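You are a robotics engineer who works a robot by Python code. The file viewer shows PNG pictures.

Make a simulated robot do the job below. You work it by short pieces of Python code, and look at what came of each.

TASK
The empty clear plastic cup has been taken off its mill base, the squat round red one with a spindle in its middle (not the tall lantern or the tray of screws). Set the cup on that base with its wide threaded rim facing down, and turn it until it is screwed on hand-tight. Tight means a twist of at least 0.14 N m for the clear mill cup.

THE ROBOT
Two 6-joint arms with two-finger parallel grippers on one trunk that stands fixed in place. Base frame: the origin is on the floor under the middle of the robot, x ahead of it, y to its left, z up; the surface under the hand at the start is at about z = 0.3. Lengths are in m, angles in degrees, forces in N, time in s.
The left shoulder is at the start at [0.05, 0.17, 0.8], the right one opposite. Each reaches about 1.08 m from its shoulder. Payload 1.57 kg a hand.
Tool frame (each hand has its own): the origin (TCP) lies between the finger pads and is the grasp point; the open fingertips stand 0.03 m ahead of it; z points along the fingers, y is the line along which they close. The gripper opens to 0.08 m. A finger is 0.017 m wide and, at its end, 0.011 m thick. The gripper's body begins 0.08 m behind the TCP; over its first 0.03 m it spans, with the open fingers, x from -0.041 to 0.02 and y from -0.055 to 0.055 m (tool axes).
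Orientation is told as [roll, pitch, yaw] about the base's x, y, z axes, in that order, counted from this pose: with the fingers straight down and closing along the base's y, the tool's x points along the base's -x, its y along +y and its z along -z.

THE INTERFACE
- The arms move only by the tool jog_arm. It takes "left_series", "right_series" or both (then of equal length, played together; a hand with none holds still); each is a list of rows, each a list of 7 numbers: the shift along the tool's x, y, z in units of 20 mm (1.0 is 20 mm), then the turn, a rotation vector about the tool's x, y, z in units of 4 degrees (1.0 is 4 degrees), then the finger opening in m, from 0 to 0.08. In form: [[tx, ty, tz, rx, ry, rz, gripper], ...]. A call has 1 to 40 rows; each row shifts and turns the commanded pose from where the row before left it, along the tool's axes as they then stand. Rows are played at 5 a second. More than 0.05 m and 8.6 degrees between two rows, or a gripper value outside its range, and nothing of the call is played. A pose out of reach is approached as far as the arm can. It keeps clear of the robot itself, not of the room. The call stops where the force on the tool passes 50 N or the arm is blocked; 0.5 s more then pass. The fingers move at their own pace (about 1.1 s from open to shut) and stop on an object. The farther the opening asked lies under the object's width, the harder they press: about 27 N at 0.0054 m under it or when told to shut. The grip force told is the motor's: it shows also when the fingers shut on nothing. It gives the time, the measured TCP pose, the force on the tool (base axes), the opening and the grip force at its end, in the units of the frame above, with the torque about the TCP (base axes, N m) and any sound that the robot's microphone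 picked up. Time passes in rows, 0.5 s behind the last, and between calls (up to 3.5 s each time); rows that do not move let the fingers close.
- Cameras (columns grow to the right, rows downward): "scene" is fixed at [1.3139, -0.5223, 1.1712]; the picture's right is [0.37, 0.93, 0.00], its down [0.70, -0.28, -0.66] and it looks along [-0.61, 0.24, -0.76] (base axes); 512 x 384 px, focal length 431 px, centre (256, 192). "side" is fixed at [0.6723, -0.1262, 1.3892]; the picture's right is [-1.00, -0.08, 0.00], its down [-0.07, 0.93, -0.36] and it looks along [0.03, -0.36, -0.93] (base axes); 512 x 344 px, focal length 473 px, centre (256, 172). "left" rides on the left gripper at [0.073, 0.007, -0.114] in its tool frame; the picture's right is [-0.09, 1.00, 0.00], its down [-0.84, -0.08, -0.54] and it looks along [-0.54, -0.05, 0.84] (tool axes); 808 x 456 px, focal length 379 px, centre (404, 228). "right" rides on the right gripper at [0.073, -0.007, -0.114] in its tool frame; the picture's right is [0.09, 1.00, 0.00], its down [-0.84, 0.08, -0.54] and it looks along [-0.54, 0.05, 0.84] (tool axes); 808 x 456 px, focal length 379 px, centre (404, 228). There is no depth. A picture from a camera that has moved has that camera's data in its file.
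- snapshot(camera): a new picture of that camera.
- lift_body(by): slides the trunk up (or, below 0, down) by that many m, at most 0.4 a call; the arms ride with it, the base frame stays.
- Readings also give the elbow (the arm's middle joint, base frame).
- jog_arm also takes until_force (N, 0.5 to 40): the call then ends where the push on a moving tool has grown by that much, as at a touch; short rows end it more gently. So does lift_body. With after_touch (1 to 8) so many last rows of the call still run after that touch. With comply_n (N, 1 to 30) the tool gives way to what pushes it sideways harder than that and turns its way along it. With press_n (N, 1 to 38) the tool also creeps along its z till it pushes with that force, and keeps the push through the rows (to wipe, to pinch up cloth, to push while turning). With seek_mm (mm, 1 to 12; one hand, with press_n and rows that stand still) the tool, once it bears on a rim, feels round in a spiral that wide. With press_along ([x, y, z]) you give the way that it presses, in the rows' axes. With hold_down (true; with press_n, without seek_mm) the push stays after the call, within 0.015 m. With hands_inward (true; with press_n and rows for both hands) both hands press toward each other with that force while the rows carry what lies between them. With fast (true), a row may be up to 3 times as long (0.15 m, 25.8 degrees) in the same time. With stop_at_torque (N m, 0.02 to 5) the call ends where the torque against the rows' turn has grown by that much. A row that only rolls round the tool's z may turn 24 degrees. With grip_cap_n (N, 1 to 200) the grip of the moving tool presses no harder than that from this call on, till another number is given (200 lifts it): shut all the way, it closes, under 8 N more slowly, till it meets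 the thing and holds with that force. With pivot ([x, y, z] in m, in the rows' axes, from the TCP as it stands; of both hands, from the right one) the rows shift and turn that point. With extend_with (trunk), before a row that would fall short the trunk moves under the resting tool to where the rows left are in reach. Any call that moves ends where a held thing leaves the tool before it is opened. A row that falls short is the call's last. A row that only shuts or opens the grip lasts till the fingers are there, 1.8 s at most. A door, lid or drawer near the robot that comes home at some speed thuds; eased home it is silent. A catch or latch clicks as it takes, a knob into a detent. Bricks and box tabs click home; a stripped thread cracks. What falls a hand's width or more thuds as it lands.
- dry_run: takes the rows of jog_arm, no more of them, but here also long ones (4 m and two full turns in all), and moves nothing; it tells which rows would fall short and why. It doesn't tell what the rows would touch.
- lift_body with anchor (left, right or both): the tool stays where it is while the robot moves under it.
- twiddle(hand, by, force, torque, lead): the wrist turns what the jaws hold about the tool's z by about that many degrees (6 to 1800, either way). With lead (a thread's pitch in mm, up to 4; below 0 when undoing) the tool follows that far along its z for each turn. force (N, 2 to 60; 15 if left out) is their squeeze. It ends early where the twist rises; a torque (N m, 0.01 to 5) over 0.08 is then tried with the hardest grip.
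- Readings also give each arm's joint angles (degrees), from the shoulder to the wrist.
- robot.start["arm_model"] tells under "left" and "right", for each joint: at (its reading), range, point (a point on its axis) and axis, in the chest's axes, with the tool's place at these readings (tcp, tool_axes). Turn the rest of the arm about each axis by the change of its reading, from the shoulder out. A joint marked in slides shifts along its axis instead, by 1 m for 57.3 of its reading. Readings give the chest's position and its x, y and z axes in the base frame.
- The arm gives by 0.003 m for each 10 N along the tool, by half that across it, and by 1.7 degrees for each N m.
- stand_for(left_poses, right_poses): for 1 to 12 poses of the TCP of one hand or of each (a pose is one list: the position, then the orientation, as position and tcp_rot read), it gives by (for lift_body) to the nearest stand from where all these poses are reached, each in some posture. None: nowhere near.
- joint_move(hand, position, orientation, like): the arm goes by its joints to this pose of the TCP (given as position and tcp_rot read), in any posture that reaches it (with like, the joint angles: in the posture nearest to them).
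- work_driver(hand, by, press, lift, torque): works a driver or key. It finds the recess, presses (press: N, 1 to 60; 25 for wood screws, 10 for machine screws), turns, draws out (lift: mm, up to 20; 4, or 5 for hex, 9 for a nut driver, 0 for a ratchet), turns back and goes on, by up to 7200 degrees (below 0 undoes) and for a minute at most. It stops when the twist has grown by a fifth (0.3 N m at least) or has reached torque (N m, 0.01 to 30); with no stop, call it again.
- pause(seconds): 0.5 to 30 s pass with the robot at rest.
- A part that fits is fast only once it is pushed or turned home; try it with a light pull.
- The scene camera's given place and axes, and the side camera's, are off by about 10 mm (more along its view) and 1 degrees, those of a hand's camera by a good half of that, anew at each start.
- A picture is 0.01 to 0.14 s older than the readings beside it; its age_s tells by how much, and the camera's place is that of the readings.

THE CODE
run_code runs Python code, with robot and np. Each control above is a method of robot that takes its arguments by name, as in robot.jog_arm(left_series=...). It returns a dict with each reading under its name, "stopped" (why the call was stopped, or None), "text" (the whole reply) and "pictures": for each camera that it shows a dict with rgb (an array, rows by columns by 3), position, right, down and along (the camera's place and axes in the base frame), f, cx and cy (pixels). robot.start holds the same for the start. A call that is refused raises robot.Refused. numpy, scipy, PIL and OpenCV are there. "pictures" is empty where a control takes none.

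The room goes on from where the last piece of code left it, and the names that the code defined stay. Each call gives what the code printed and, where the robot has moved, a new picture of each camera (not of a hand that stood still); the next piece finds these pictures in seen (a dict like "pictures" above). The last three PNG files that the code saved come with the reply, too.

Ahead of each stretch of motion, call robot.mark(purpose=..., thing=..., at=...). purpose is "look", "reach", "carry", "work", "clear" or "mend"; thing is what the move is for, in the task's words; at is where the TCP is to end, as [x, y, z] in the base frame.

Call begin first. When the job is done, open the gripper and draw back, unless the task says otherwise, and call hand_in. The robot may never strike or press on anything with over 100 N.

Request:
begin()

```text
The code runs in /workdir/runs/start0.
time: 0.0
left_position: [0.7925, 0.17, 0.5785]
left_tcp_rot: [0.0, 0.0, -0.1]
left_wrist_force: [-0.4, -0.2, 0.0]
left_ft_torque: [-0.01, -0.01, -0.02]
left_opening: 0.08
left_grip_force: 0.1
left_joint angles: [0.0, 0.0, 8.9, 10.7, 0.0, -90.0, 0.0]
left_elbow: [0.6915, 0.1721, 0.8036]
right_position: [0.4981, -0.5485, 0.5784]
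right_tcp_rot: [0.1, 0.0, 0.0]
right_wrist_force: [0.1, 1.5, -0.5]
right_ft_torque: [0.04, 0.0, 0.0]
right_opening: 0.08
right_grip_force: 0.1
right_joint angles: [40.3, 0.0, 5.3, 5.3, 0.0, -90.0, -40.3]
right_elbow: [0.4219, -0.4823, 0.802]
trunk travel left (down, up): [-0.305, 0.665]
chest position: [0.0001, -0.0002, 0.7991]
chest axes: [[1.0, 0.0002, -0.0005], [-0.0002, 1.0, 0.0005], [0.0005, -0.0005, 1.0]]
at 0 s; pictures: scene, right, left, side
```

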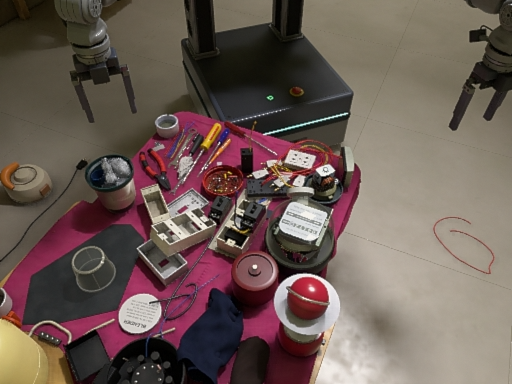

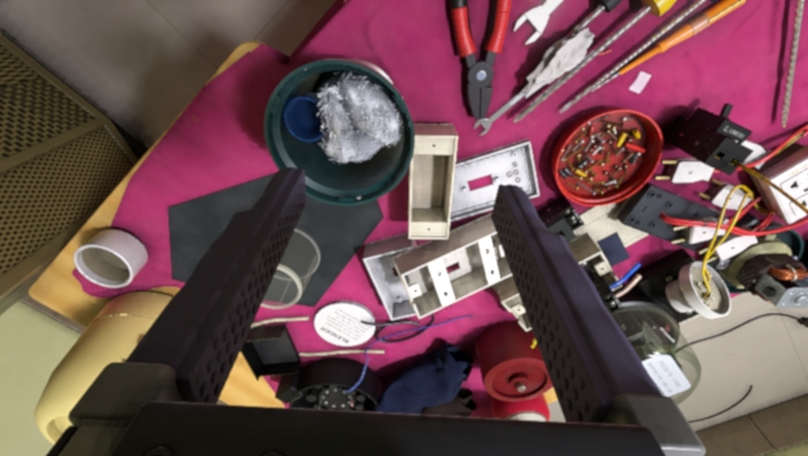

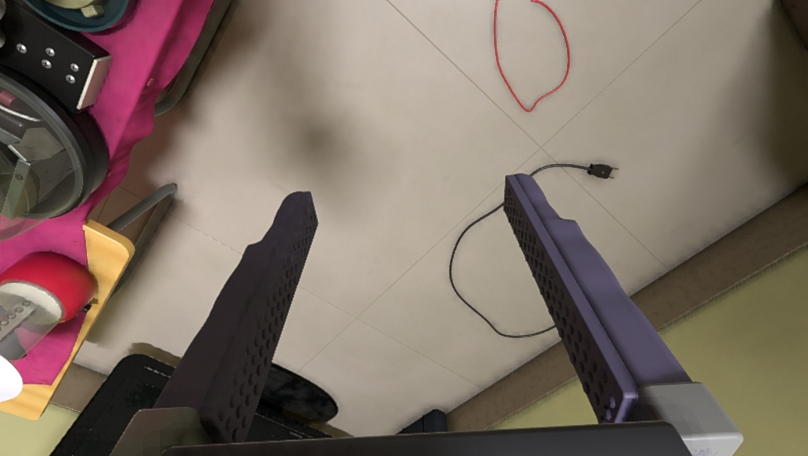

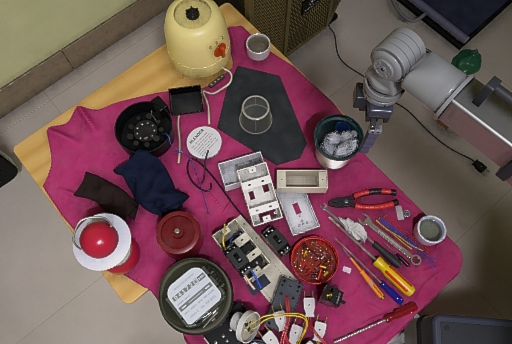

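```python
from PIL import Image
import json
print(robot.start.keys())
P=robot.start['pictures']
for k,v in P.items():
    print(k,{a:(b if a!='rgb' else b.shape) for a,b in v.items()})
print(robot.start['arm_model'])
def crop(p,box,s,name):
    im=Image.fromarray(p['rgb']).crop(box)
    im=im.resize((im.width*s,im.height*s),Image.BICUBIC); im.save(name); return im
crop(P['scene'],(40,220,160,320),8,'a.png')
crop(P['scene'],(210,230,350,370),7,'b.png')
crop(P['side'],(200,70,320,170),8,'c.png')
```

```text
dict_keys(['stopped', 'text', 'time', 'left_position', 'left_tcp_rot', 'left_wrist_force', 'left_ft_torque', 'left_opening', 'left_grip_force', 'left_joint angles', 'left_elbow', 'right_position', 'right_tcp_rot', 'right_wrist_force', 'right_ft_torque', 'right_opening', 'right_grip_force', 'right_joint angles', 'right_elbow', 'trunk travel left (down, up)', 'chest position', 'chest axes', 'pictures', 'arm_model'])
scene {'position': array([ 1.3139, -0.5223,  1.1712]), 'right': array([0.3703, 0.9289, 0.    ]), 'down': array([ 0.7018, -0.2798, -0.6551]), 'along': array([-0.6086,  0.2426, -0.7555]), 'f': 431.3, 'cx': 256.0, 'cy': 192.0, 'age_s': 0.022, 'rgb': (384, 512, 3)}
right {'position': array([ 0.4248, -0.5538,  0.6916]), 'right': array([-9.310e-02,  9.956e-01,  1.000e-04]), 'down': array([0.8374, 0.0783, 0.541 ]), 'along': array([ 0.5386,  0.0504, -0.841 ]), 'f': 379.0, 'cx': 404.0, 'cy': 228.0, 'age_s': 0.056, 'rgb': (456, 808, 3)}
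left {'position': array([0.7216, 0.1758, 0.6927]), 'right': array([ 9.280e-02,  9.957e-01, -1.000e-04]), 'down': array([ 0.8387, -0.0781,  0.5389]), 'along': array([ 0.5366, -0.0501, -0.8423]), 'f': 379.0, 'cx': 404.0, 'cy': 228.0, 'age_s': 0.046, 'rgb': (456, 808, 3)}
side {'position': array([ 0.6723, -0.1262,  1.3892]), 'right': array([-0.9969, -0.079 ,  0.    ]), 'down': array([-0.0738,  0.9303, -0.3594]), 'along': array([ 0.0284, -0.3583, -0.9332]), 'f': 472.6, 'cx': 256.0, 'cy': 172.0, 'age_s': 0.036, 'rgb': (344, 512, 3)}
{'left': {'at': [0.0, 0.0, 8.89, 10.74, 0.0, -90.0, 0.0], 'range': [[-107.0, 107.0], [0.0, 0.0], [0.0, 14.0], [0.0, 14.0], [-164.0, 164.0], [-115.0, 115.0], [-172.0, 172.0]], 'point': [[0.0496, 0.1704, -0.1094], [0.0496, 0.1704, 0.0006], [0.4847, 0.1704, 0.0009], [0.6921, 0.1704, 0.001], [0.6921, 0.1704, 0.001], [0.7921, 0.1704, 0.001], [0.7921, 0.1704, -0.064]], 'axis': [[-0.0005, 0.0005, 1.0], [0.0, 0.0, 0.0], [1.0, 0.0, 0.0005], [1.0, 0.0, 0.0005], [-1.0, 0.0, -0.0005], [0.0, -1.0, 0.0005], [-0.0005, 0.0005, 1.0]], 'slides': [False, False, True, True, False, False, False], 'tcp': [0.7922, 0.1703, -0.219], 'tool_axes': [[-1.0, 0.0, -0.0005], [0.0001, 1.0, -0.0005], [0.0005, -0.0005, -1.0]]}, 'right': {'at': [40.26, 0.0, 5.31, 5.32, -0.03, -89.96, -40.26], 'range': [[-107.0, 107.0], [0.0, 0.0], [0.0, 14.0], [0.0, 14.0], [-164.0, 164.0], [-115.0, 115.0], [-172.0, 172.0]], 'point': [[0.0496, -0.1696, -0.1092], [0.0496, -0.1696, 0.0008], [0.334, -0.4105, 0.0011], [0.4201, -0.4834, 0.0012], [0.4201, -0.4834, 0.0012], [0.4964, -0.548, 0.0012], [0.4964, -0.5481, -0.0638]], 'axis': [[0.0005, -0.0005, -1.0], [0.0, 0.0, 0.0], [0.7631, -0.6463, 0.0008], [0.7631, -0.6463, 0.0008], [0.7631, -0.6463, 0.0008], [-0.6463, -0.7631, 0.0006], [0.0007, -0.0015, -1.0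]], 'slides': [False, False, True, True, False, False, False], 'tcp': [0.4966, -0.5483, -0.2188], 'tool_axes': [[-1.0, 0.0001, -0.0007], [0.0001, 1.0, -0.0015], [0.0007, -0.0015, -1.0]]}}
at 0 s; pictures: a.png, b.png, c.png
```

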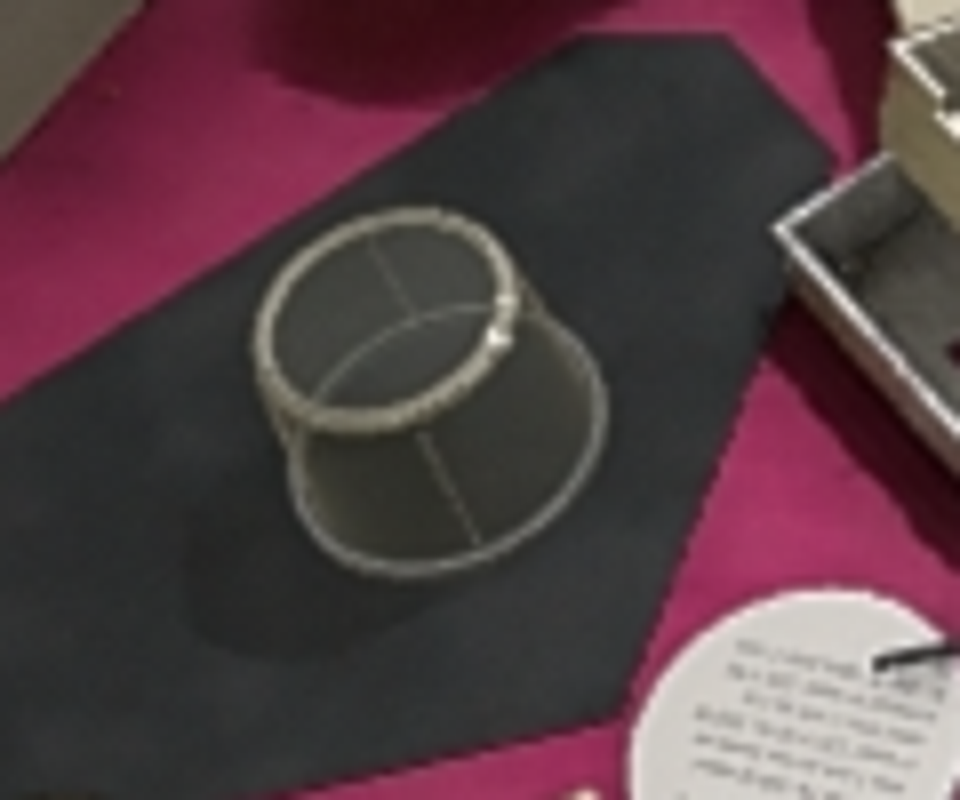

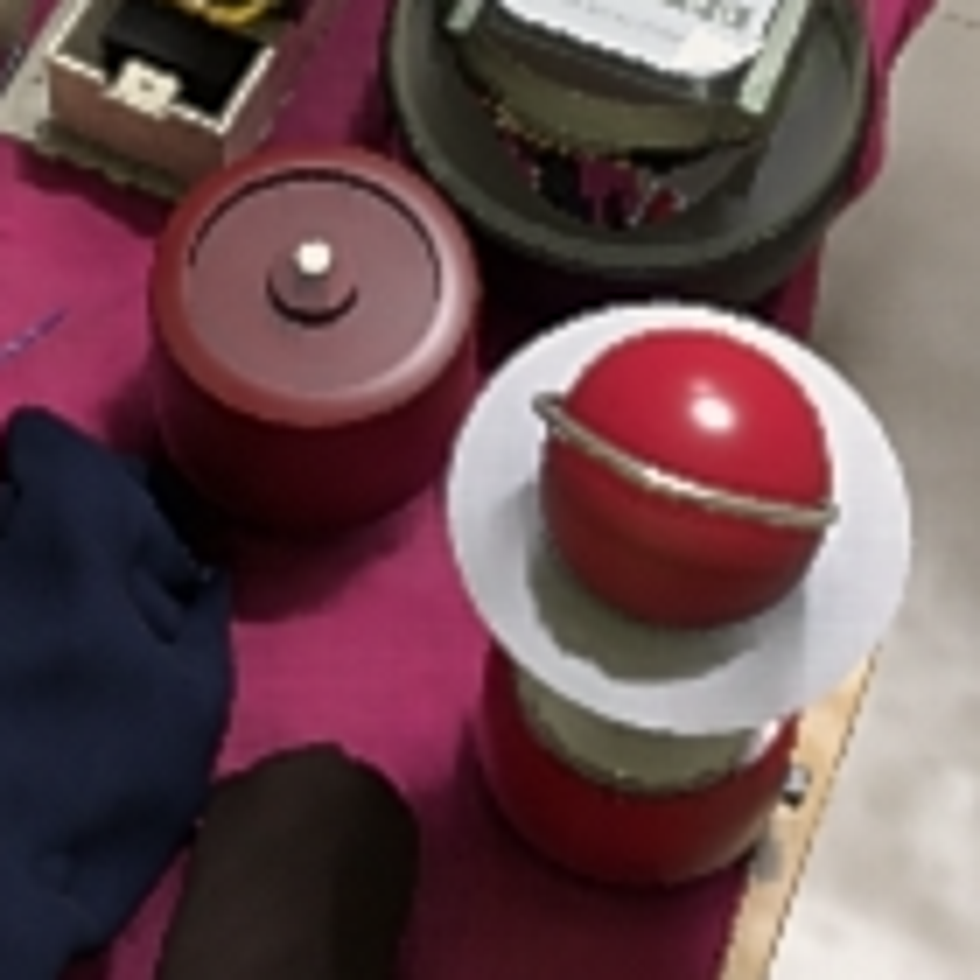

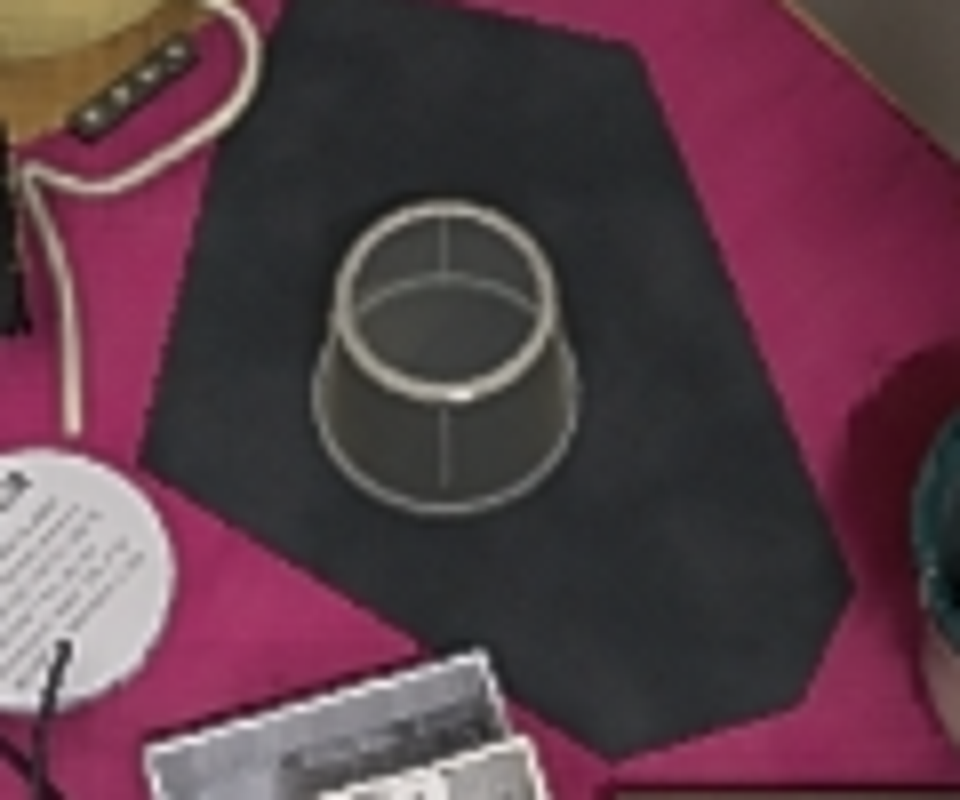

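```python
crop(P['side'],(130,185,230,285),9,'a.png')
crop(P['right'],(455,305,575,425),8,'b.png')
crop(P['right'],(230,210,350,330),8,'c.png')
```

```text
at 0 s; pictures: a.png, b.png, c.png
```

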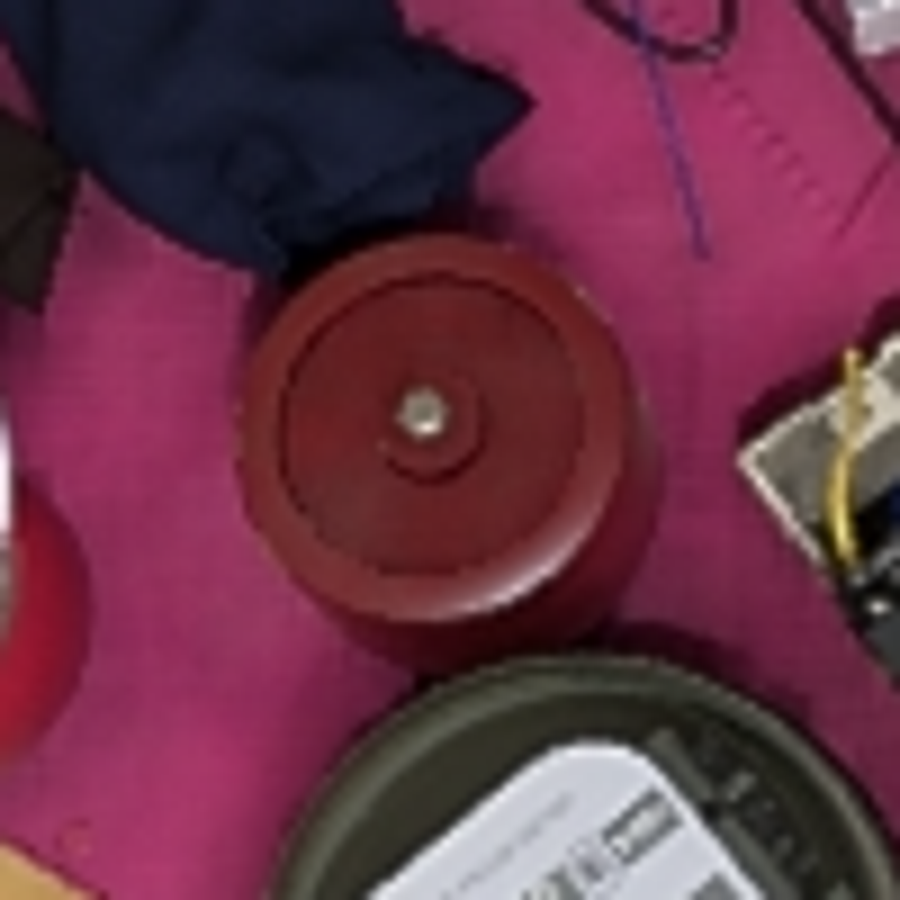

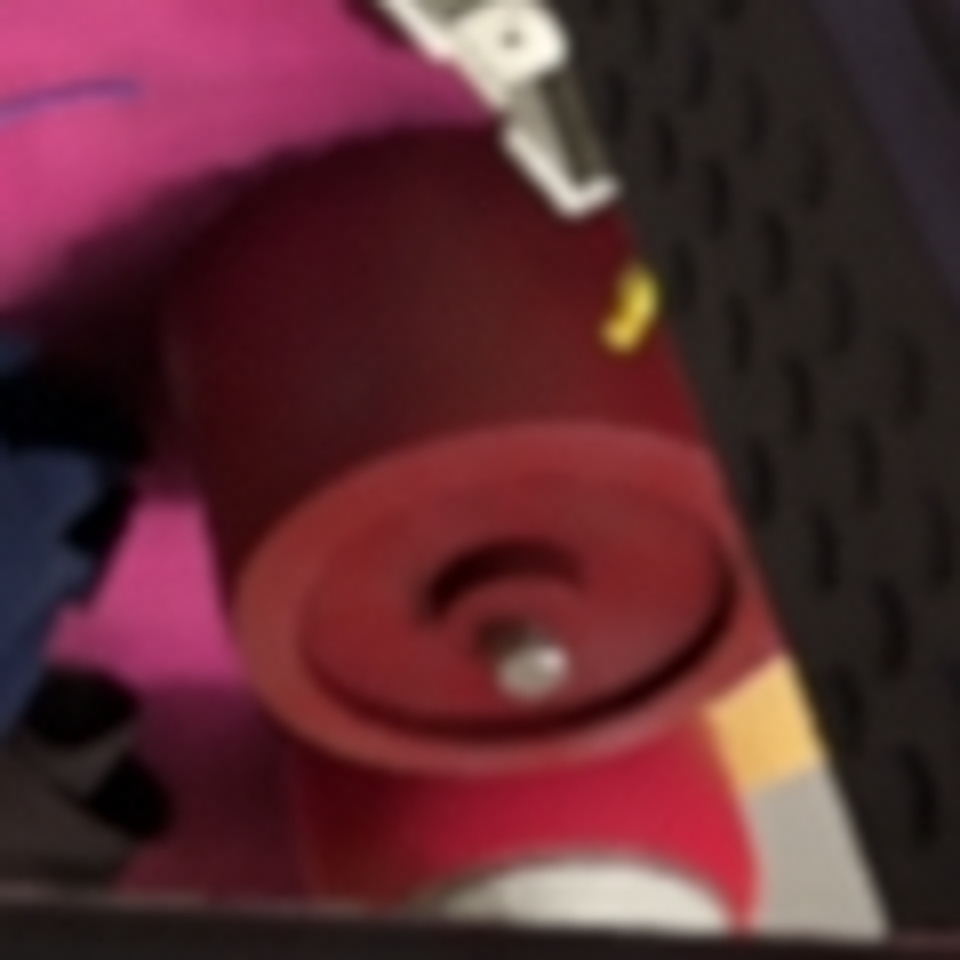

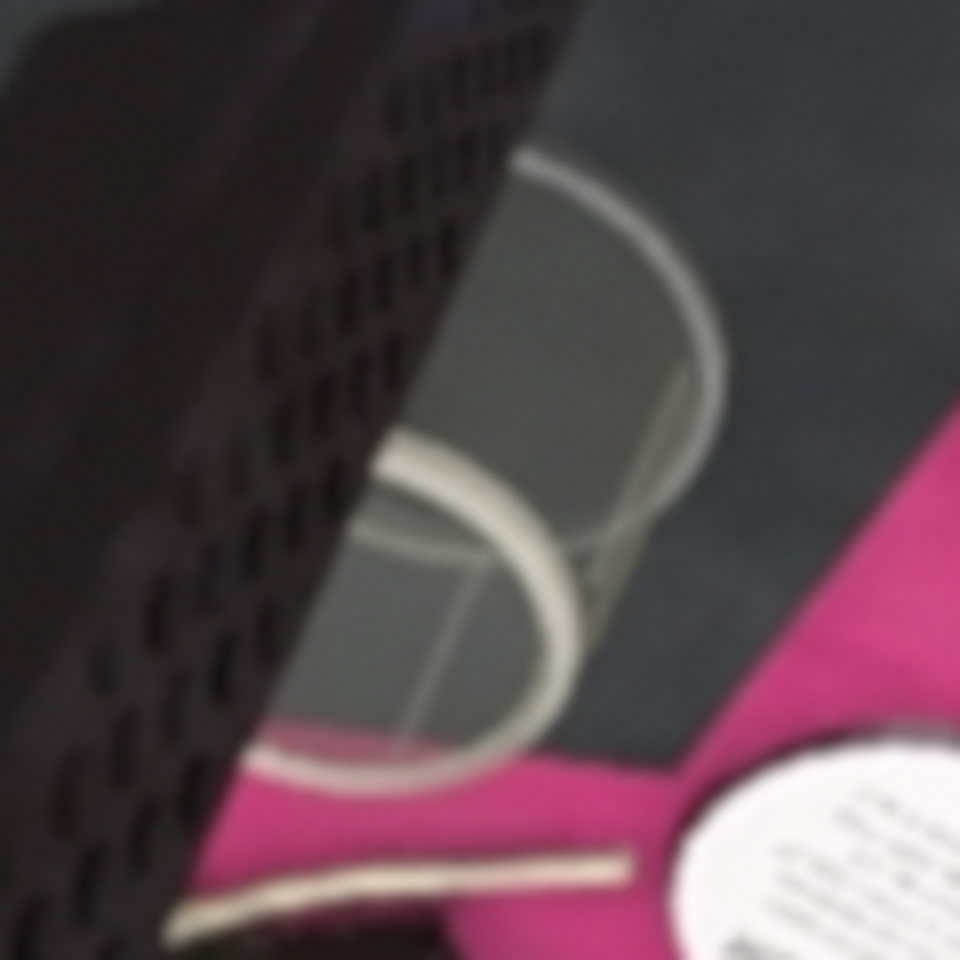

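```python
def ray(p,u,v):
    d=p['along']+p['right']*(u-p['cx'])/p['f']+p['down']*(v-p['cy'])/p['f']
    return np.array(p['position']),d/np.linalg.norm(d)
def tri(rs):
    A=np.zeros((3,3));b=np.zeros(3)
    for o,d in rs:
        M=np.eye(3)-np.outer(d,d);A+=M;b+=M@o
    x=np.linalg.solve(A,b)
    return x,[np.linalg.norm(np.cross(x-o,d)) for o,d in rs]
def proj(p,X):
    X=np.atleast_2d(X)-p['position']
    z=X@p['along']
    return np.stack([p['cx']+p['f']*(X@p['right'])/z,p['cy']+p['f']*(X@p['down'])/z],1)
def onz(p,u,v,z):
    o,d=ray(p,u,v); return o+d*(z-o[2])/d[2]
print('cup top',tri([ray(P['scene'],88.1,260.0),ray(P['side'],255.6,107.3)]))
print('cup bot',tri([ray(P['scene'],95.9,275.0),ray(P['side'],255.75,119)]))
print('spindle',tri([ray(P['scene'],254.7,266.9),ray(P['side'],176.9,230.8)]))
print('spindle3',tri([ray(P['scene'],254.7,266.9),ray(P['side'],176.9,230.8),ray(P['right'],521.6,388)]))
print('base top',tri([ray(P['scene'],210+315/7,230+288/7),ray(P['side'],130+433/9,185+425/9),ray(P['right'],455+518/8,305+605/8)]))
print('lantern top',tri([ray(P['scene'],210+685/7,230+440/7),ray(P['side'],97,236)]))
for nm,p,c,w in [('cup top',P['side'],(255.6,107.3),222/8),('cup bot',P['side'],(255.75,119),268/8)]:
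    print(nm,w)
```

```text
cup top (array([ 0.71874847, -0.67656205,  0.37915072]), [np.float64(0.004224847924271876), np.float64(0.004224847924271955)])
cup bot (array([ 0.71857964, -0.67749355,  0.31642232]), [np.float64(0.004314261085933422), np.float64(0.004314261085933392)])
spindle (array([ 0.86744968, -0.35536305,  0.3834765 ]), [np.float64(0.007644393074436249), np.float64(0.007644393074436203)])
spindle3 (array([ 0.86626657, -0.35478964,  0.38008966]), [np.float64(0.007444702165832395), np.float64(0.008164123079644025), np.float64(0.0018755239216690497)])
base top (array([ 0.86719837, -0.35457612,  0.36693224]), [np.float64(0.007808961017963036), np.float64(0.008998275542116579), np.float64(0.0020875611753428036)])
lantern top (array([ 1.00485315, -0.30967671,  0.47959069]), [np.float64(0.008580295457970745), np.float64(0.008580295457970729)])
cup top 27.75
cup bot 33.5
at 0 s; pictures: none, as the robot has not moved
```

```python
crop(P['side'],(55,195,215,315),6,'a.png')
crop(P['side'],(300,10,512,190),5,'b.png')
crop(P['scene'],(0,0,200,230),4,'c.png')
```

```text
at 0 s; pictures: a.png, b.png, c.png
```

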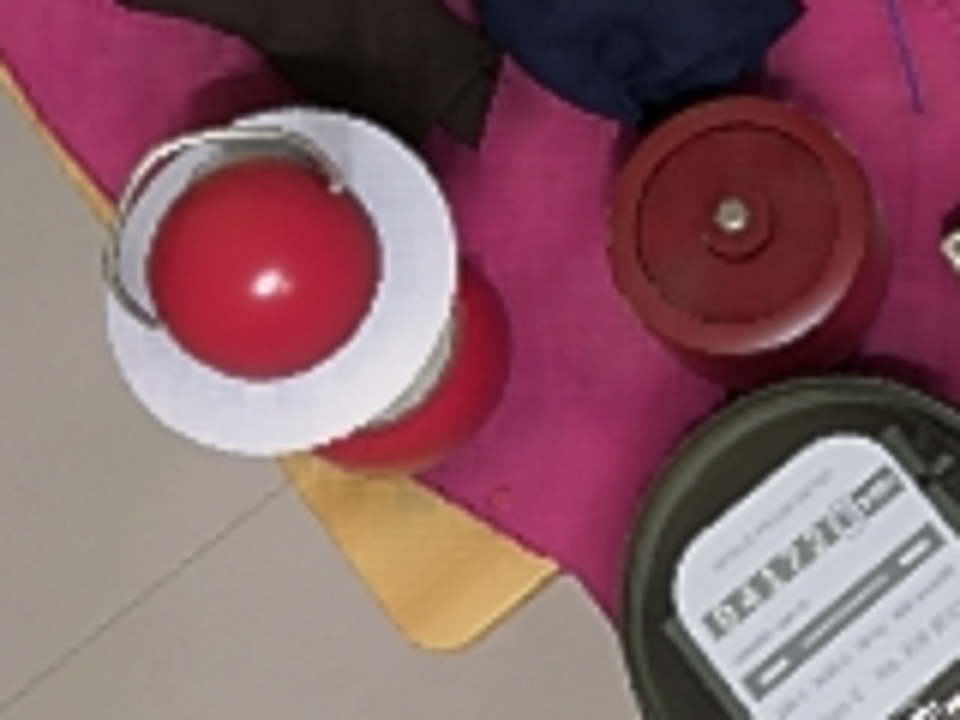

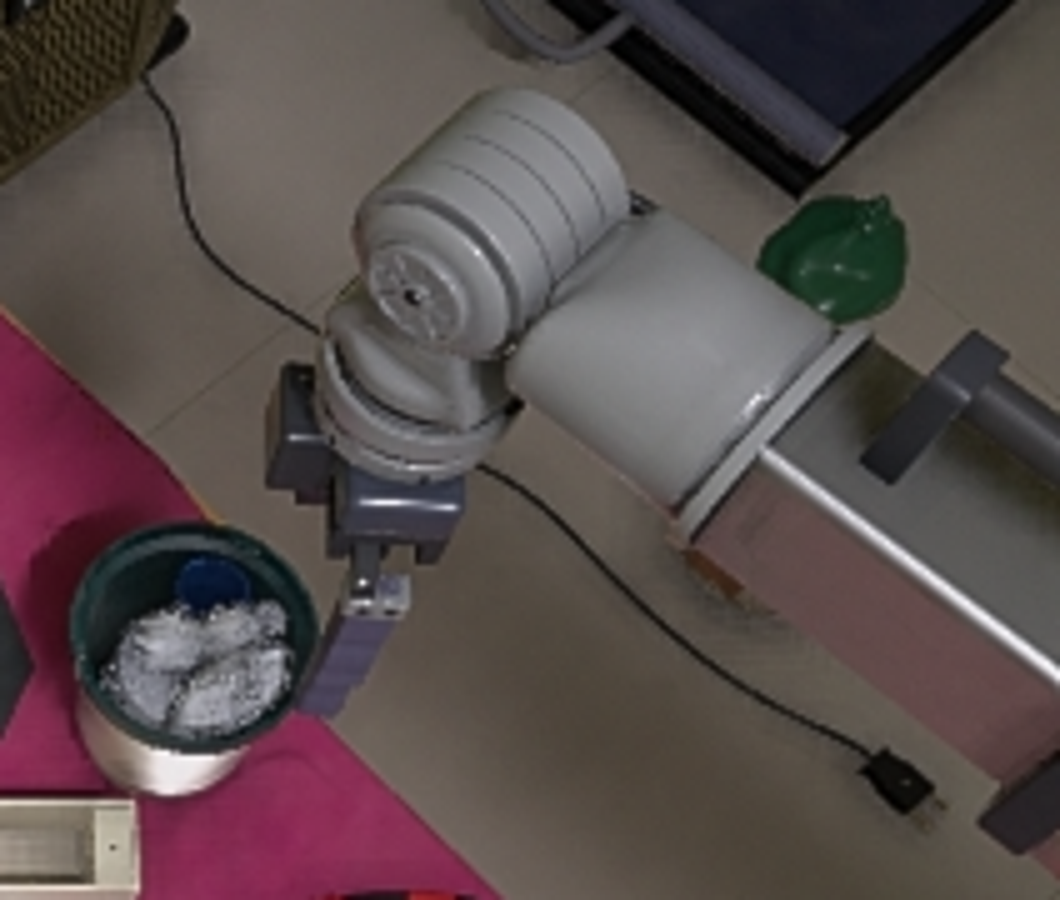

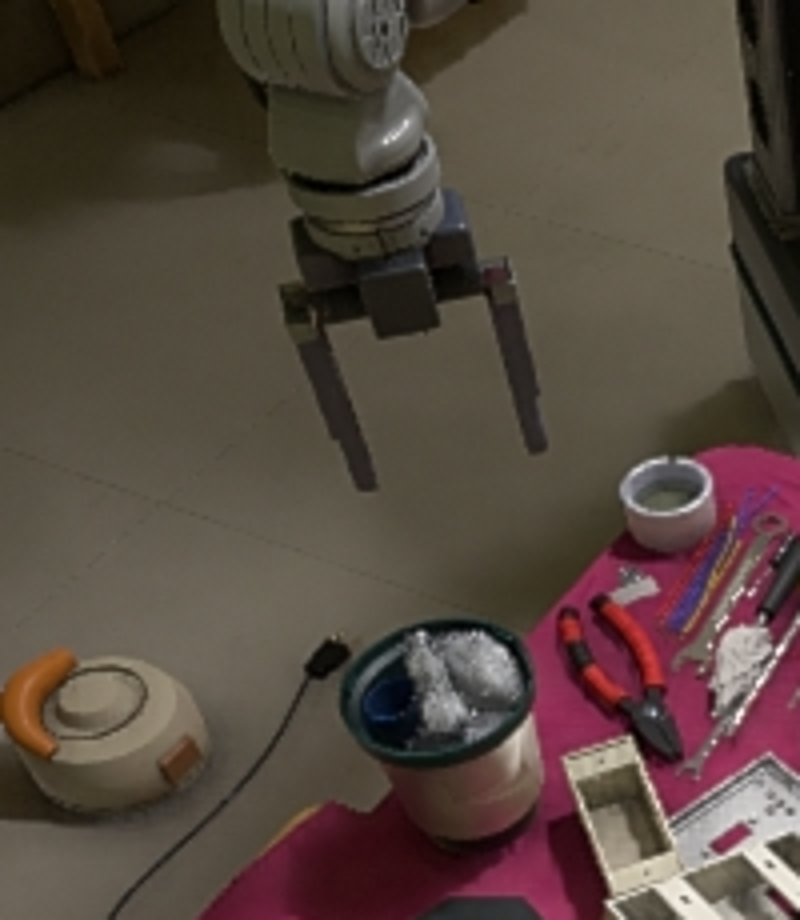

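```python
print('lantern disc',tri([ray(P['scene'],210+680/7,230+517/7),ray(P['side'],55+283/6,195+283/6)]))
print('lantern dome c',tri([ray(P['scene'],210+686/7,230+478/7),ray(P['side'],55+265/6,195+270/6)]))
print('handle apex',tri([ray(P['scene'],210+680/7,230+485/7),ray(P['side'],55+160/6,195+150/6)]))
print('can rim',tri([ray(P['scene'],438/4,693/4),ray(P['side'],300+195/5,10+635/5),ray(P['right'],339,131)]))
print('fingertip L', tri([ray(P['scene'],537/4,450/4),ray(P['side'],300+315/5,10+712/5)]))
print('mug',tri([ray(P['side'],258,43),ray(P['right'],104,266)]))
print('yellow', onz(P['side'],195,12,0.5),onz(P['side'],200,50,0.33))
from scipy.spatial.transform import Rotation as Rot
R0=np.diag([-1.,1,-1])
def Rof(rpy): return Rot.from_euler('xyz',rpy,degrees=True).as_matrix()@R0
def rows_between(p0,Ra,p1,Rb,n,g0,g1=None,ease=True):
    g1=g0 if g1 is None else g1
    rv=Rot.from_matrix(Ra.T@Rb).as_rotvec()
    t=np.linspace(0,1,n+1); s=(t*t*(3-2*t)) if ease else t
    ps=[np.array(p0)+(np.array(p1)-np.array(p0))*a for a in s]
    Rs=[Ra@Rot.from_rotvec(rv*a).as_matrix() for a in s]
    return path_rows(ps,Rs,[g0+(g1-g0)*a for a in s])
def path_rows(ps,Rs,gs):
    rows=[]
    for i in range(1,len(ps)):
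        d=Rs[i-1].T@(ps[i]-ps[i-1])/0.02
        r=np.degrees(Rot.from_matrix(Rs[i-1].T@Rs[i]).as_rotvec())/4
        rows.append([*map(float,d),*map(float,r),float(gs[i])])
    return rows
p0=np.array(robot.start['right_position']);Ra=Rof([0,0,0])
rows=rows_between(p0,Ra,[0.7187,-0.677,0.47],Rof([0,0,60]),14,0.08)
print(robot.dry_run(right_series=rows)['text'])
rows=rows_between(p0,Ra,[0.7187,-0.677,p0[2]],Rof([0,0,60]),14,0.08)
print(robot.dry_run(right_series=rows)['text'])
print(robot.stand_for(right_poses=[[0.7187,-0.677,0.39,0,0,60]])['text'])
print(robot.stand_for(right_poses=[[0.7187,-0.677,0.39,0,0,60],[0.867,-0.355,0.47,0,0,140]])['text'])
```

```text
lantern disc (array([ 1.00642139, -0.30705624,  0.43805105]), [np.float64(0.007983703341659322), np.float64(0.00798370334165927)])
lantern dome c (array([ 1.00594263, -0.30697101,  0.45885829]), [np.float64(0.007797734907756775), np.float64(0.007797734907756476)])
handle apex (array([ 1.0290081 , -0.32892446,  0.51442213]), [np.float64(0.010854696437004754), np.float64(0.010854696437004515)])
can rim (array([ 0.52105618, -0.59141463,  0.42056648]), [np.float64(0.0066024452688620335), np.float64(0.005484131515283145), np.float64(0.002384456277538929)])
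fingertip L (array([ 0.49932657, -0.49539406,  0.56096443]), [np.float64(0.004811945833445504), np.float64(0.004811945833445596)])
mug (array([ 0.72850647, -0.87916132,  0.35096004]), [np.float64(0.00707026570796972), np.float64(0.007070265707969955)])
yellow [ 0.87178416 -0.85272411  0.5       ] [ 0.88098023 -0.86864462  0.33      ]
right hand would fall short: row 2, 3, 4, 5, 6, 7, 8, 9, 10, 11, 12, 13 (row 2: the arm can't take that pose from this posture; short by 0.012 m and 2.0 degrees; no clear posture reaches the last pose from here; with extend_with the robot looks for a place from which the rows are in reach)
every row is in reach
by: None
by: None
at 0 s; pictures: scene, side
```

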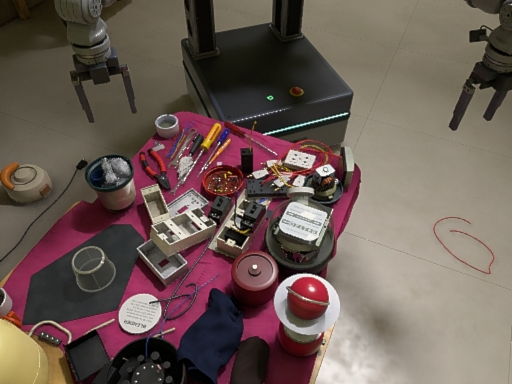

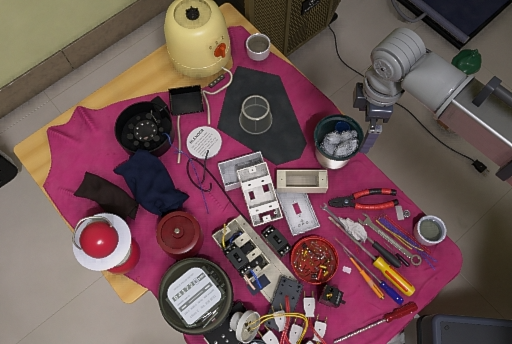

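```python
for pose in [[0.7187,-0.677,0.5784,0,0,0],[0.7187,-0.677,0.56,0,0,0],[0.7187,-0.677,0.5,0,0,0],[0.7187,-0.677,0.45,0,0,0],[0.7187,-0.677,0.40,0,0,0],[0.7187,-0.677,0.3784,0,0,0],[0.7187,-0.677,0.39,0,0,0],[0.6,-0.5,0.39,0,0,0],[0.867,-0.355,0.44,0,0,0],[0.867,-0.355,0.4784,0,0,140]]:
    print(pose,robot.stand_for(right_poses=[pose])['text'])
for dz in [0.005,0.01,0.02,0.03,0.05,0.1,0.2]:
    rows=rows_between(p0,Ra,p0-[0,0,dz],Ra,6,0.08)
    print(dz,robot.dry_run(right_series=rows)['text'])
```

```text
[0.7187, -0.677, 0.5784, 0, 0, 0] by: None
[0.7187, -0.677, 0.56, 0, 0, 0] by: None
[0.7187, -0.677, 0.5, 0, 0, 0] by: None
[0.7187, -0.677, 0.45, 0, 0, 0] by: None
[0.7187, -0.677, 0.4, 0, 0, 0] by: None
[0.7187, -0.677, 0.3784, 0, 0, 0] by: None
[0.7187, -0.677, 0.39, 0, 0, 0] by: None
[0.6, -0.5, 0.39, 0, 0, 0] by: None
[0.867, -0.355, 0.44, 0, 0, 0] by: None
[0.867, -0.355, 0.4784, 0, 0, 140] by: None
0.005 every row is in reach
0.01 right hand would fall short: row 3, 5 (row 3: the arm can't take that pose from this posture; short by 0.005 m and 0.0 degrees; no clear posture reaches the last pose from here; with extend_with the robot looks for a place from which the rows are in reach)
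0.02 right hand would fall short: row 2, 3, 4, 5 (row 2: the arm can't take that pose from this posture; short by 0.005 m and 0.0 degrees; no clear posture reaches the last pose from here; with extend_with the robot looks for a place from which the rows are in reach)
0.03 right hand would fall short: row 2, 3, 4, 5 (row 2: the arm can't take that pose from this posture; short by 0.008 m and 0.0 degrees; no clear posture reaches the last pose from here; with extend_with the robot looks for a place from which the rows are in reach)
0.05 right hand would fall short: row 1, 2, 3, 4, 5, 6 (row 1: the arm can't take that pose from this posture; short by 0.004 m and 0.0 degrees; the last pose is in reach with the trunk moved by -0.05 m; with extend_with the robot looks for a place from which the rows are in reach)
0.1 right hand would fall short: row 1, 2, 3, 4, 5, 6 (row 1: the arm can't take that pose from this posture; short by 0.007 m and 0.0 degrees; the last pose is in reach with the trunk moved by -0.1 m; with extend_with the robot looks for a place from which the rows are in reach)
0.2 right hand would fall short: row 1, 2, 3, 4, 5, 6 (row 1: the arm can't take that pose from this posture; short by 0.015 m and 0.0 degrees; the last pose is in reach with the trunk moved by -0.2 m; with extend_with the robot looks for a place from which the rows are in reach)
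at 0 s; pictures: scene, side
```

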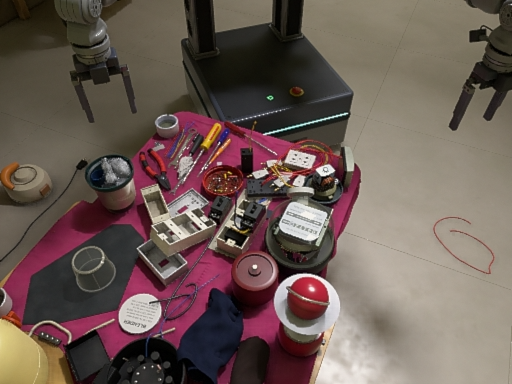

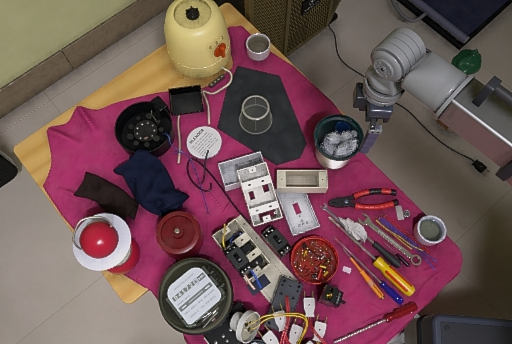

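```python
views=[dict(P['right'],tcp=np.array(robot.start['right_position']),rpy=np.array(robot.start['right_tcp_rot']))]
def rec(r):
    print(r['text'])
    pic=r['pictures'].get('right') if r['pictures'] else None
    if pic is None: pic=robot.snapshot(camera='right')['pictures']['right']
    views.append(dict(pic,tcp=np.array(r['right_position']),rpy=np.array(r['right_tcp_rot'])))
robot.mark(purpose='reach',thing='clear mill cup',at=[0.7187,-0.677,0.39])
rows=rows_between(p0,Rof(robot.start['right_tcp_rot']),[0.7187,-0.677,p0[2]-0.02],Rof([0,0,60]),14,0.08)
r=robot.jog_arm(right_series=rows); rec(r)
```

```text
time: 1.8
left_position: [0.7928, 0.1697, 0.5785]
left_tcp_rot: [0.1, 0.1, -0.1]
left_wrist_force: [-0.3, 0.0, 0.0]
left_ft_torque: [-0.01, -0.01, 0.02]
left_opening: 0.08
left_grip_force: 0.1
left_joint angles: [0.0, 0.0, 8.9, 10.7, 0.0, -90.0, 0.0]
left_elbow: [0.6915, 0.1721, 0.8036]
right_position: [0.5092, -0.5557, 0.5796]
right_tcp_rot: [0.1, 0.1, 3.1]
right_wrist_force: [-0.2, 0.0, 0.0]
right_ft_torque: [-0.03, -0.01, 0.05]
right_opening: 0.08
right_grip_force: 0.2
right_joint angles: [40.1, 0.0, 5.7, 5.7, -0.1, -90.1, -43.3]
right_elbow: [0.4321, -0.4921, 0.8008]
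right hand out of reach, approached as far as the arm can: row 3 (row 3: the arm can't take that pose from this posture; short by 0.017 m and 4.0 degrees)
right joints allow a turn about the tool's z of: [210.0, -120.0]
trunk travel left (down, up): [-0.305, 0.665]
chest position: [0.0001, -0.0002, 0.7991]
chest axes: [[1.0, 0.0, -0.0005], [0.0, 1.0, 0.0005], [0.0005, -0.0005, 1.0]]
at 2 s; pictures: scene, right, side
```

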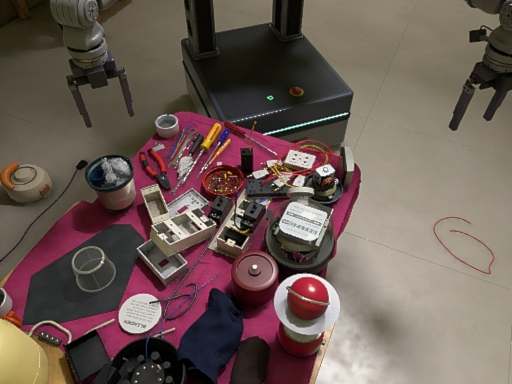

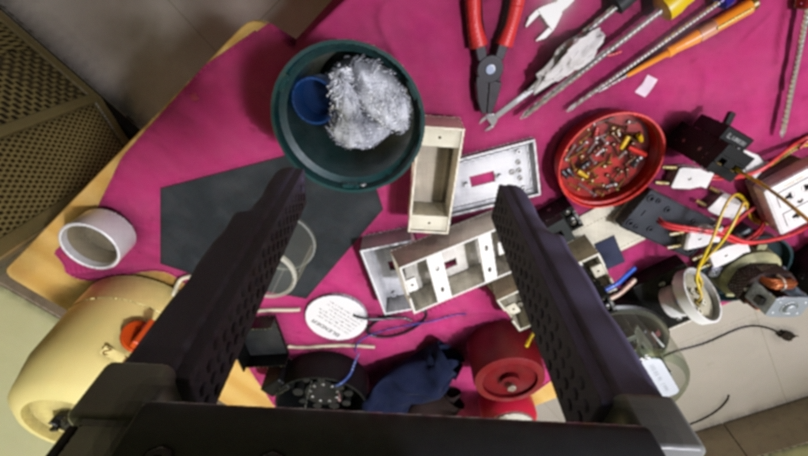

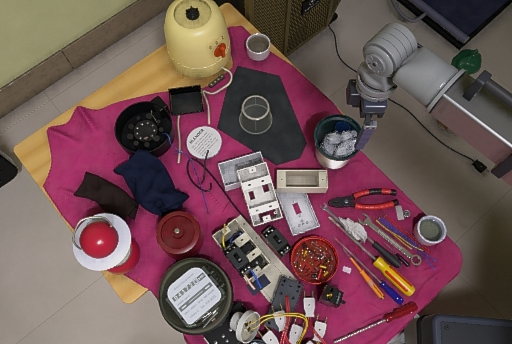

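```python
pc=np.array(r['right_position']);Rc=Rof(r['right_tcp_rot'])
rows=rows_between(pc,Rc,[0.7187,-0.677,0.5785],Rof([0,0,60]),13,0.08)
d=robot.dry_run(right_series=rows)['text'];print(d)
if 'every row' in d:
    r=robot.jog_arm(right_series=rows); rec(r)
```

```text
every row is in reach
time: 3.9
left_position: [0.7929, 0.1696, 0.5784]
left_tcp_rot: [0.1, 0.1, -0.1]
left_wrist_force: [0.0, -0.3, -0.5]
left_ft_torque: [0.0, 0.0, 0.01]
left_opening: 0.08
left_grip_force: 0.1
left_joint angles: [0.0, 0.0, 8.9, 10.7, 0.0, -90.0, 0.0]
left_elbow: [0.6915, 0.1721, 0.8036]
right_position: [0.6402, -0.6337, 0.5779]
right_tcp_rot: [0.0, 0.1, 39.4]
right_wrist_force: [0.5, -0.1, 0.0]
right_ft_torque: [0.02, 0.02, 0.02]
right_opening: 0.08
right_grip_force: 0.0
right_joint angles: [38.0, 0.0, 10.0, 10.0, 0.0, -89.8, -77.4]
right_elbow: [0.5612, -0.5716, 0.7995]
right hand out of reach, approached as far as the arm can: row 8 (row 8: the arm can't take that pose from this posture; short by 0.009 m and 2.0 degrees)
right joints allow a turn about the tool's z of: [250.0, -90.0]
trunk travel left (down, up): [-0.305, 0.665]
chest position: [0.0002, -0.0003, 0.7991]
chest axes: [[1.0, 0.0, -0.0007], [0.0, 1.0, 0.0007], [0.0007, -0.0007, 1.0]]
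at 4 s; pictures: scene, right, side
```

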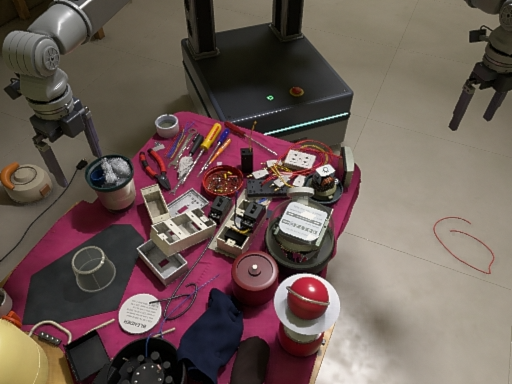

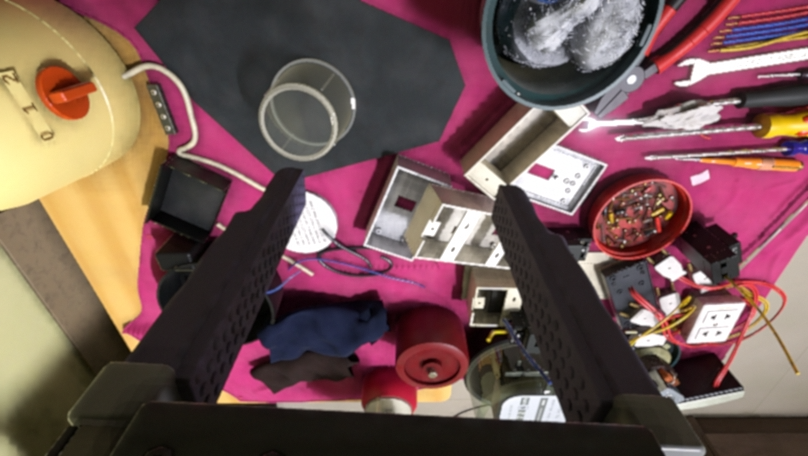

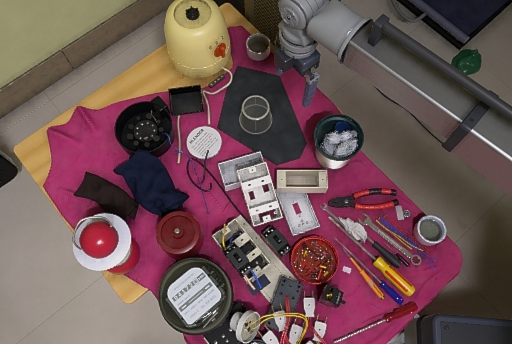

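```python
for dz in np.arange(-8,8.1,1):
    t=robot.dry_run(right_series=[[0,0,dz/20,0,0,0,0.08]])['text']
    print(dz,t[:140])
crop(views[-1],(240,45,380,175),7,'a.png')
```

```text
-8.0 right hand would fall short: row 1 (row 1: the arm can't take that pose from this posture; short by 0.008 m and 0.0 degrees; no clear postur
-7.0 right hand would fall short: row 1 (row 1: the arm can't take that pose from this posture; short by 0.007 m and 0.0 degrees; no clear postur
-6.0 right hand would fall short: row 1 (row 1: the arm can't take that pose from this posture; short by 0.006 m and 0.0 degrees; no clear postur
-5.0 right hand would fall short: row 1 (row 1: the arm can't take that pose from this posture; short by 0.005 m and 0.0 degrees; no clear postur
-4.0 right hand would fall short: row 1 (row 1: the arm can't take that pose from this posture; short by 0.004 m and 0.0 degrees; no clear postur
-3.0 every row is in reach
-2.0 every row is in reach
-1.0 every row is in reach
0.0 every row is in reach
1.0 every row is in reach
2.0 every row is in reach
3.0 right hand would fall short: row 1 (row 1: the arm can't take that pose from this posture; short by 0.003 m and 0.0 degrees; no clear postur
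4.0 right hand would fall short: row 1 (row 1: the arm can't take that pose from this posture; short by 0.004 m and 0.0 degrees; no clear postur
5.0 right hand would fall short: row 1 (row 1: the arm can't take that pose from this posture; short by 0.005 m and 0.0 degrees; no clear postur
6.0 right hand would fall short: row 1 (row 1: the arm can't take that pose from this posture; short by 0.006 m and 0.0 degrees; no clear postur
7.0 right hand would fall short: row 1 (row 1: the arm can't take that pose from this posture; short by 0.007 m and 0.0 degrees; no clear postur
8.0 right hand would fall short: row 1 (row 1: the arm can't take that pose from this posture; short by 0.008 m and 0.0 degrees; no clear postur
at 4 s; pictures: scene, side, a.png
```

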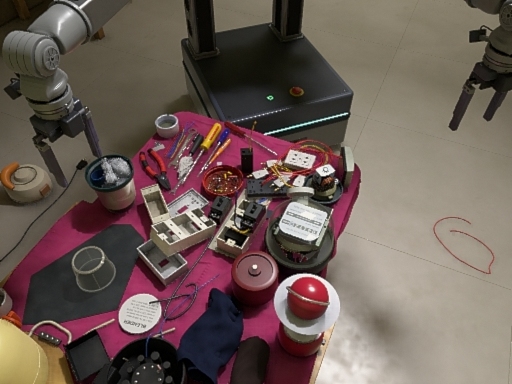

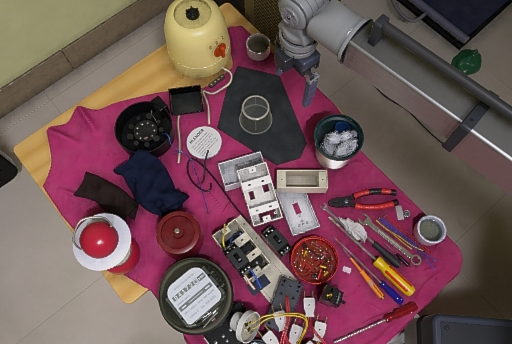

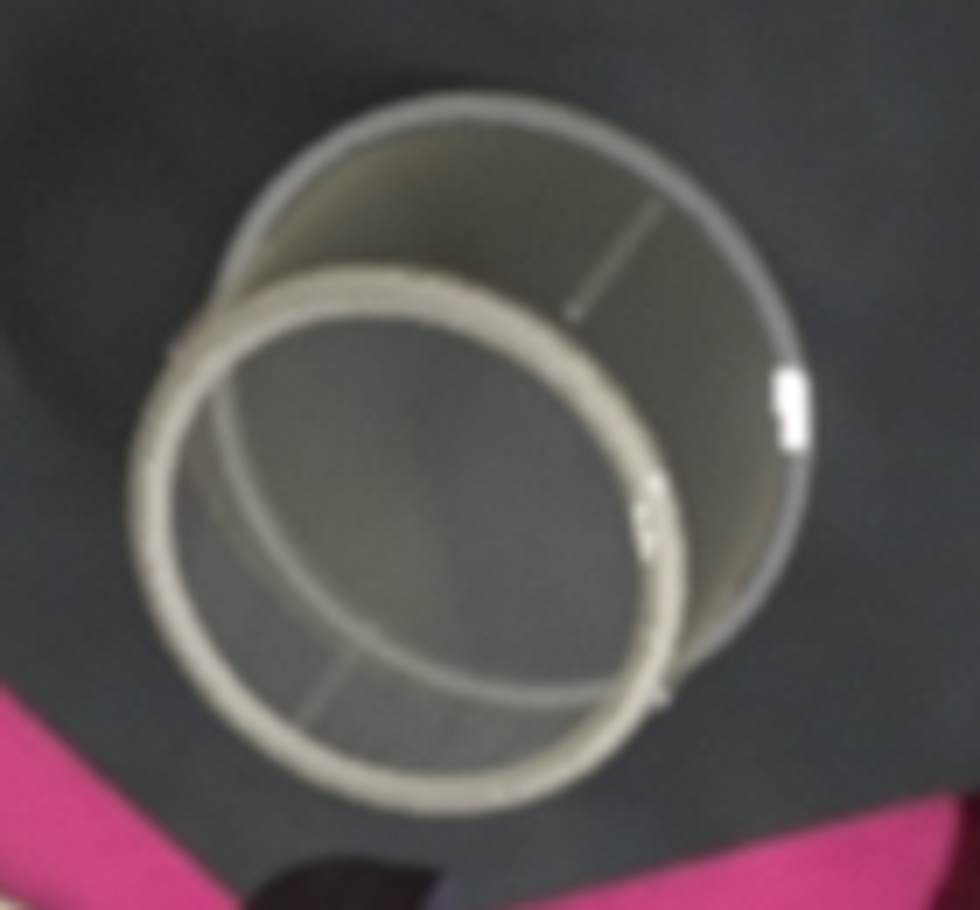

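```python
import cv2
from scipy.optimize import least_squares
from scipy.ndimage import map_coordinates, gaussian_filter
for v in views:
    R=Rof(v['rpy']); 
    print(np.round(R.T@(v['position']-v['tcp']),4), np.round(R.T@v['right'],4),np.round(R.T@v['down'],4),np.round(R.T@v['along'],4))
v=views[-1]
print(onz(v,240+408/7,45+540/7,0.37),onz(v,240+510/7,45+398/7,0.307))
print(tri([ray(v,240+408/7,45+540/7),ray(P['side'],255.6,107.3),ray(P['scene'],88.1,260.0)]))
print(tri([ray(v,240+510/7,45+398/7),ray(P['side'],255.75,119),ray(P['scene'],95.9,275.0)]))
def ok(rows): return 'every row' in robot.dry_run(right_series=rows)['text']
def zcenter(rows,g=0.08):
    out=[]
    for sgn in (-1,1):
        lo,hi=0,7
        for _ in range(6):
            m=(lo+hi)/2
            rr=[list(x) for x in rows]; rr[-1][2]+=sgn*m/20
            if ok(rr): lo=m
            else: hi=m
        out.append(sgn*(lo+hi)/2)
    return out,sum(out)/2
for row in ([0,0,0],[5,0,0],[0,5,0],[-2,-2,0]):
    print(row,zcenter([row+[0,0,0,0.08]]))
```

```text
[ 0.0733 -0.0051 -0.1132] [0.0931 0.9956 0.0016] [-0.8374  0.0792 -0.5409] [-0.5386  0.0489  0.8411]
[ 0.0736 -0.0065 -0.1134] [9.380e-02 9.955e-01 7.000e-04] [-0.8375  0.0793 -0.5406] [-0.5382  0.0502  0.8414]
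[ 0.0723 -0.0054 -0.1141] [0.0917 0.9958 0.0037] [-0.8352  0.0789 -0.5443] [-0.5423  0.0468  0.839 ]
[ 0.72374841 -0.67858434  0.37      ] [ 0.72341505 -0.67939141  0.307     ]
(array([ 0.71911718, -0.6773448 ,  0.37914394]), [np.float64(0.001561701743595472), np.float64(0.0037681190727669187), np.float64(0.00477815485679516)])
(array([ 0.71910236, -0.67815783,  0.31668324]), [np.float64(0.0015931626081328706), np.float64(0.003930920782248812), np.float64(0.004812580228237183)])
[0, 0, 0] ([-3.0078125, 2.8984375], -0.0546875)
[5, 0, 0] ([-2.8984375, 2.0234375], -0.4375)
[0, 5, 0] ([-3.2265625, 1.6953125], -0.765625)
[-2, -2, 0] ([-2.2421875, 2.7890625], 0.2734375)
at 4 s; pictures: scene, side
```

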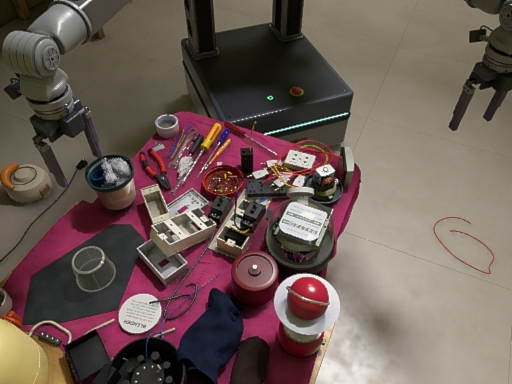

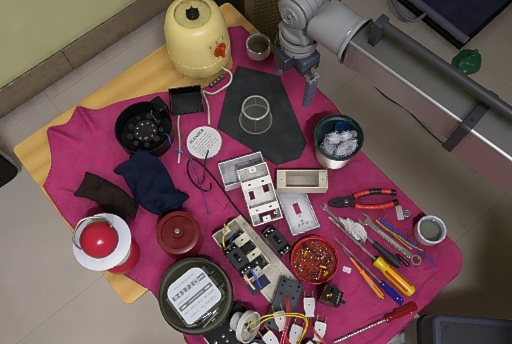

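```python
sift=cv2.SIFT_create(nfeatures=6000,contrastThreshold=0.02)
def fingermask():
    m=np.ones((456,808),np.uint8)*255
    cv2.fillPoly(m,[np.array([(275,160),(315,165),(312,215),(222,398),(580,415),(485,215),(490,178),(530,178),(590,245),(655,385),(690,400),(715,456),(35,456),(90,360),(125,350),(222,205)])],0)
    return m
def feats(v,mask=None):
    g=cv2.cvtColor(v['rgb'],cv2.COLOR_RGB2GRAY)
    g=cv2.resize(g,None,fx=2,fy=2,interpolation=cv2.INTER_CUBIC)
    m=cv2.resize(fingermask() if mask is None else mask,None,fx=2,fy=2,interpolation=cv2.INTER_NEAREST)
    k,d=sift.detectAndCompute(g,m)
    v['kp']=(np.array([x.pt for x in k])+0.5-0.25)/2; v['de']=d
def match(a,b,tol=0.006):
    bf=cv2.BFMatcher(); ms=bf.knnMatch(a['de'],b['de'],k=2); out=[]
    for m,n in ms:
        if m.distance<0.78*n.distance:
            ua,ub=a['kp'][m.queryIdx],b['kp'][m.trainIdx]
            X,e=tri([ray(a,*ua),ray(b,*ub)])
            if max(e)<tol and -0.05<X[2]<0.55: out.append((ua,ub,X,max(e)))
    return out
for v in views: feats(v)
for i,j in [(0,2),(1,2)]:
    M=match(views[i],views[j]); print(i,j,len(M),np.median([m[3] for m in M]),np.percentile([m[2][2] for m in M],[5,25,50,75,95]))
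```

```text
0 2 66 0.0003976968511756992 [0.29129196 0.29886036 0.30854959 0.32567456 0.4096185 ]
1 2 86 0.0002081720634454157 [0.29539252 0.30128429 0.30767655 0.31869073 0.36767331]
at 4 s; pictures: none, as the robot has not moved
```

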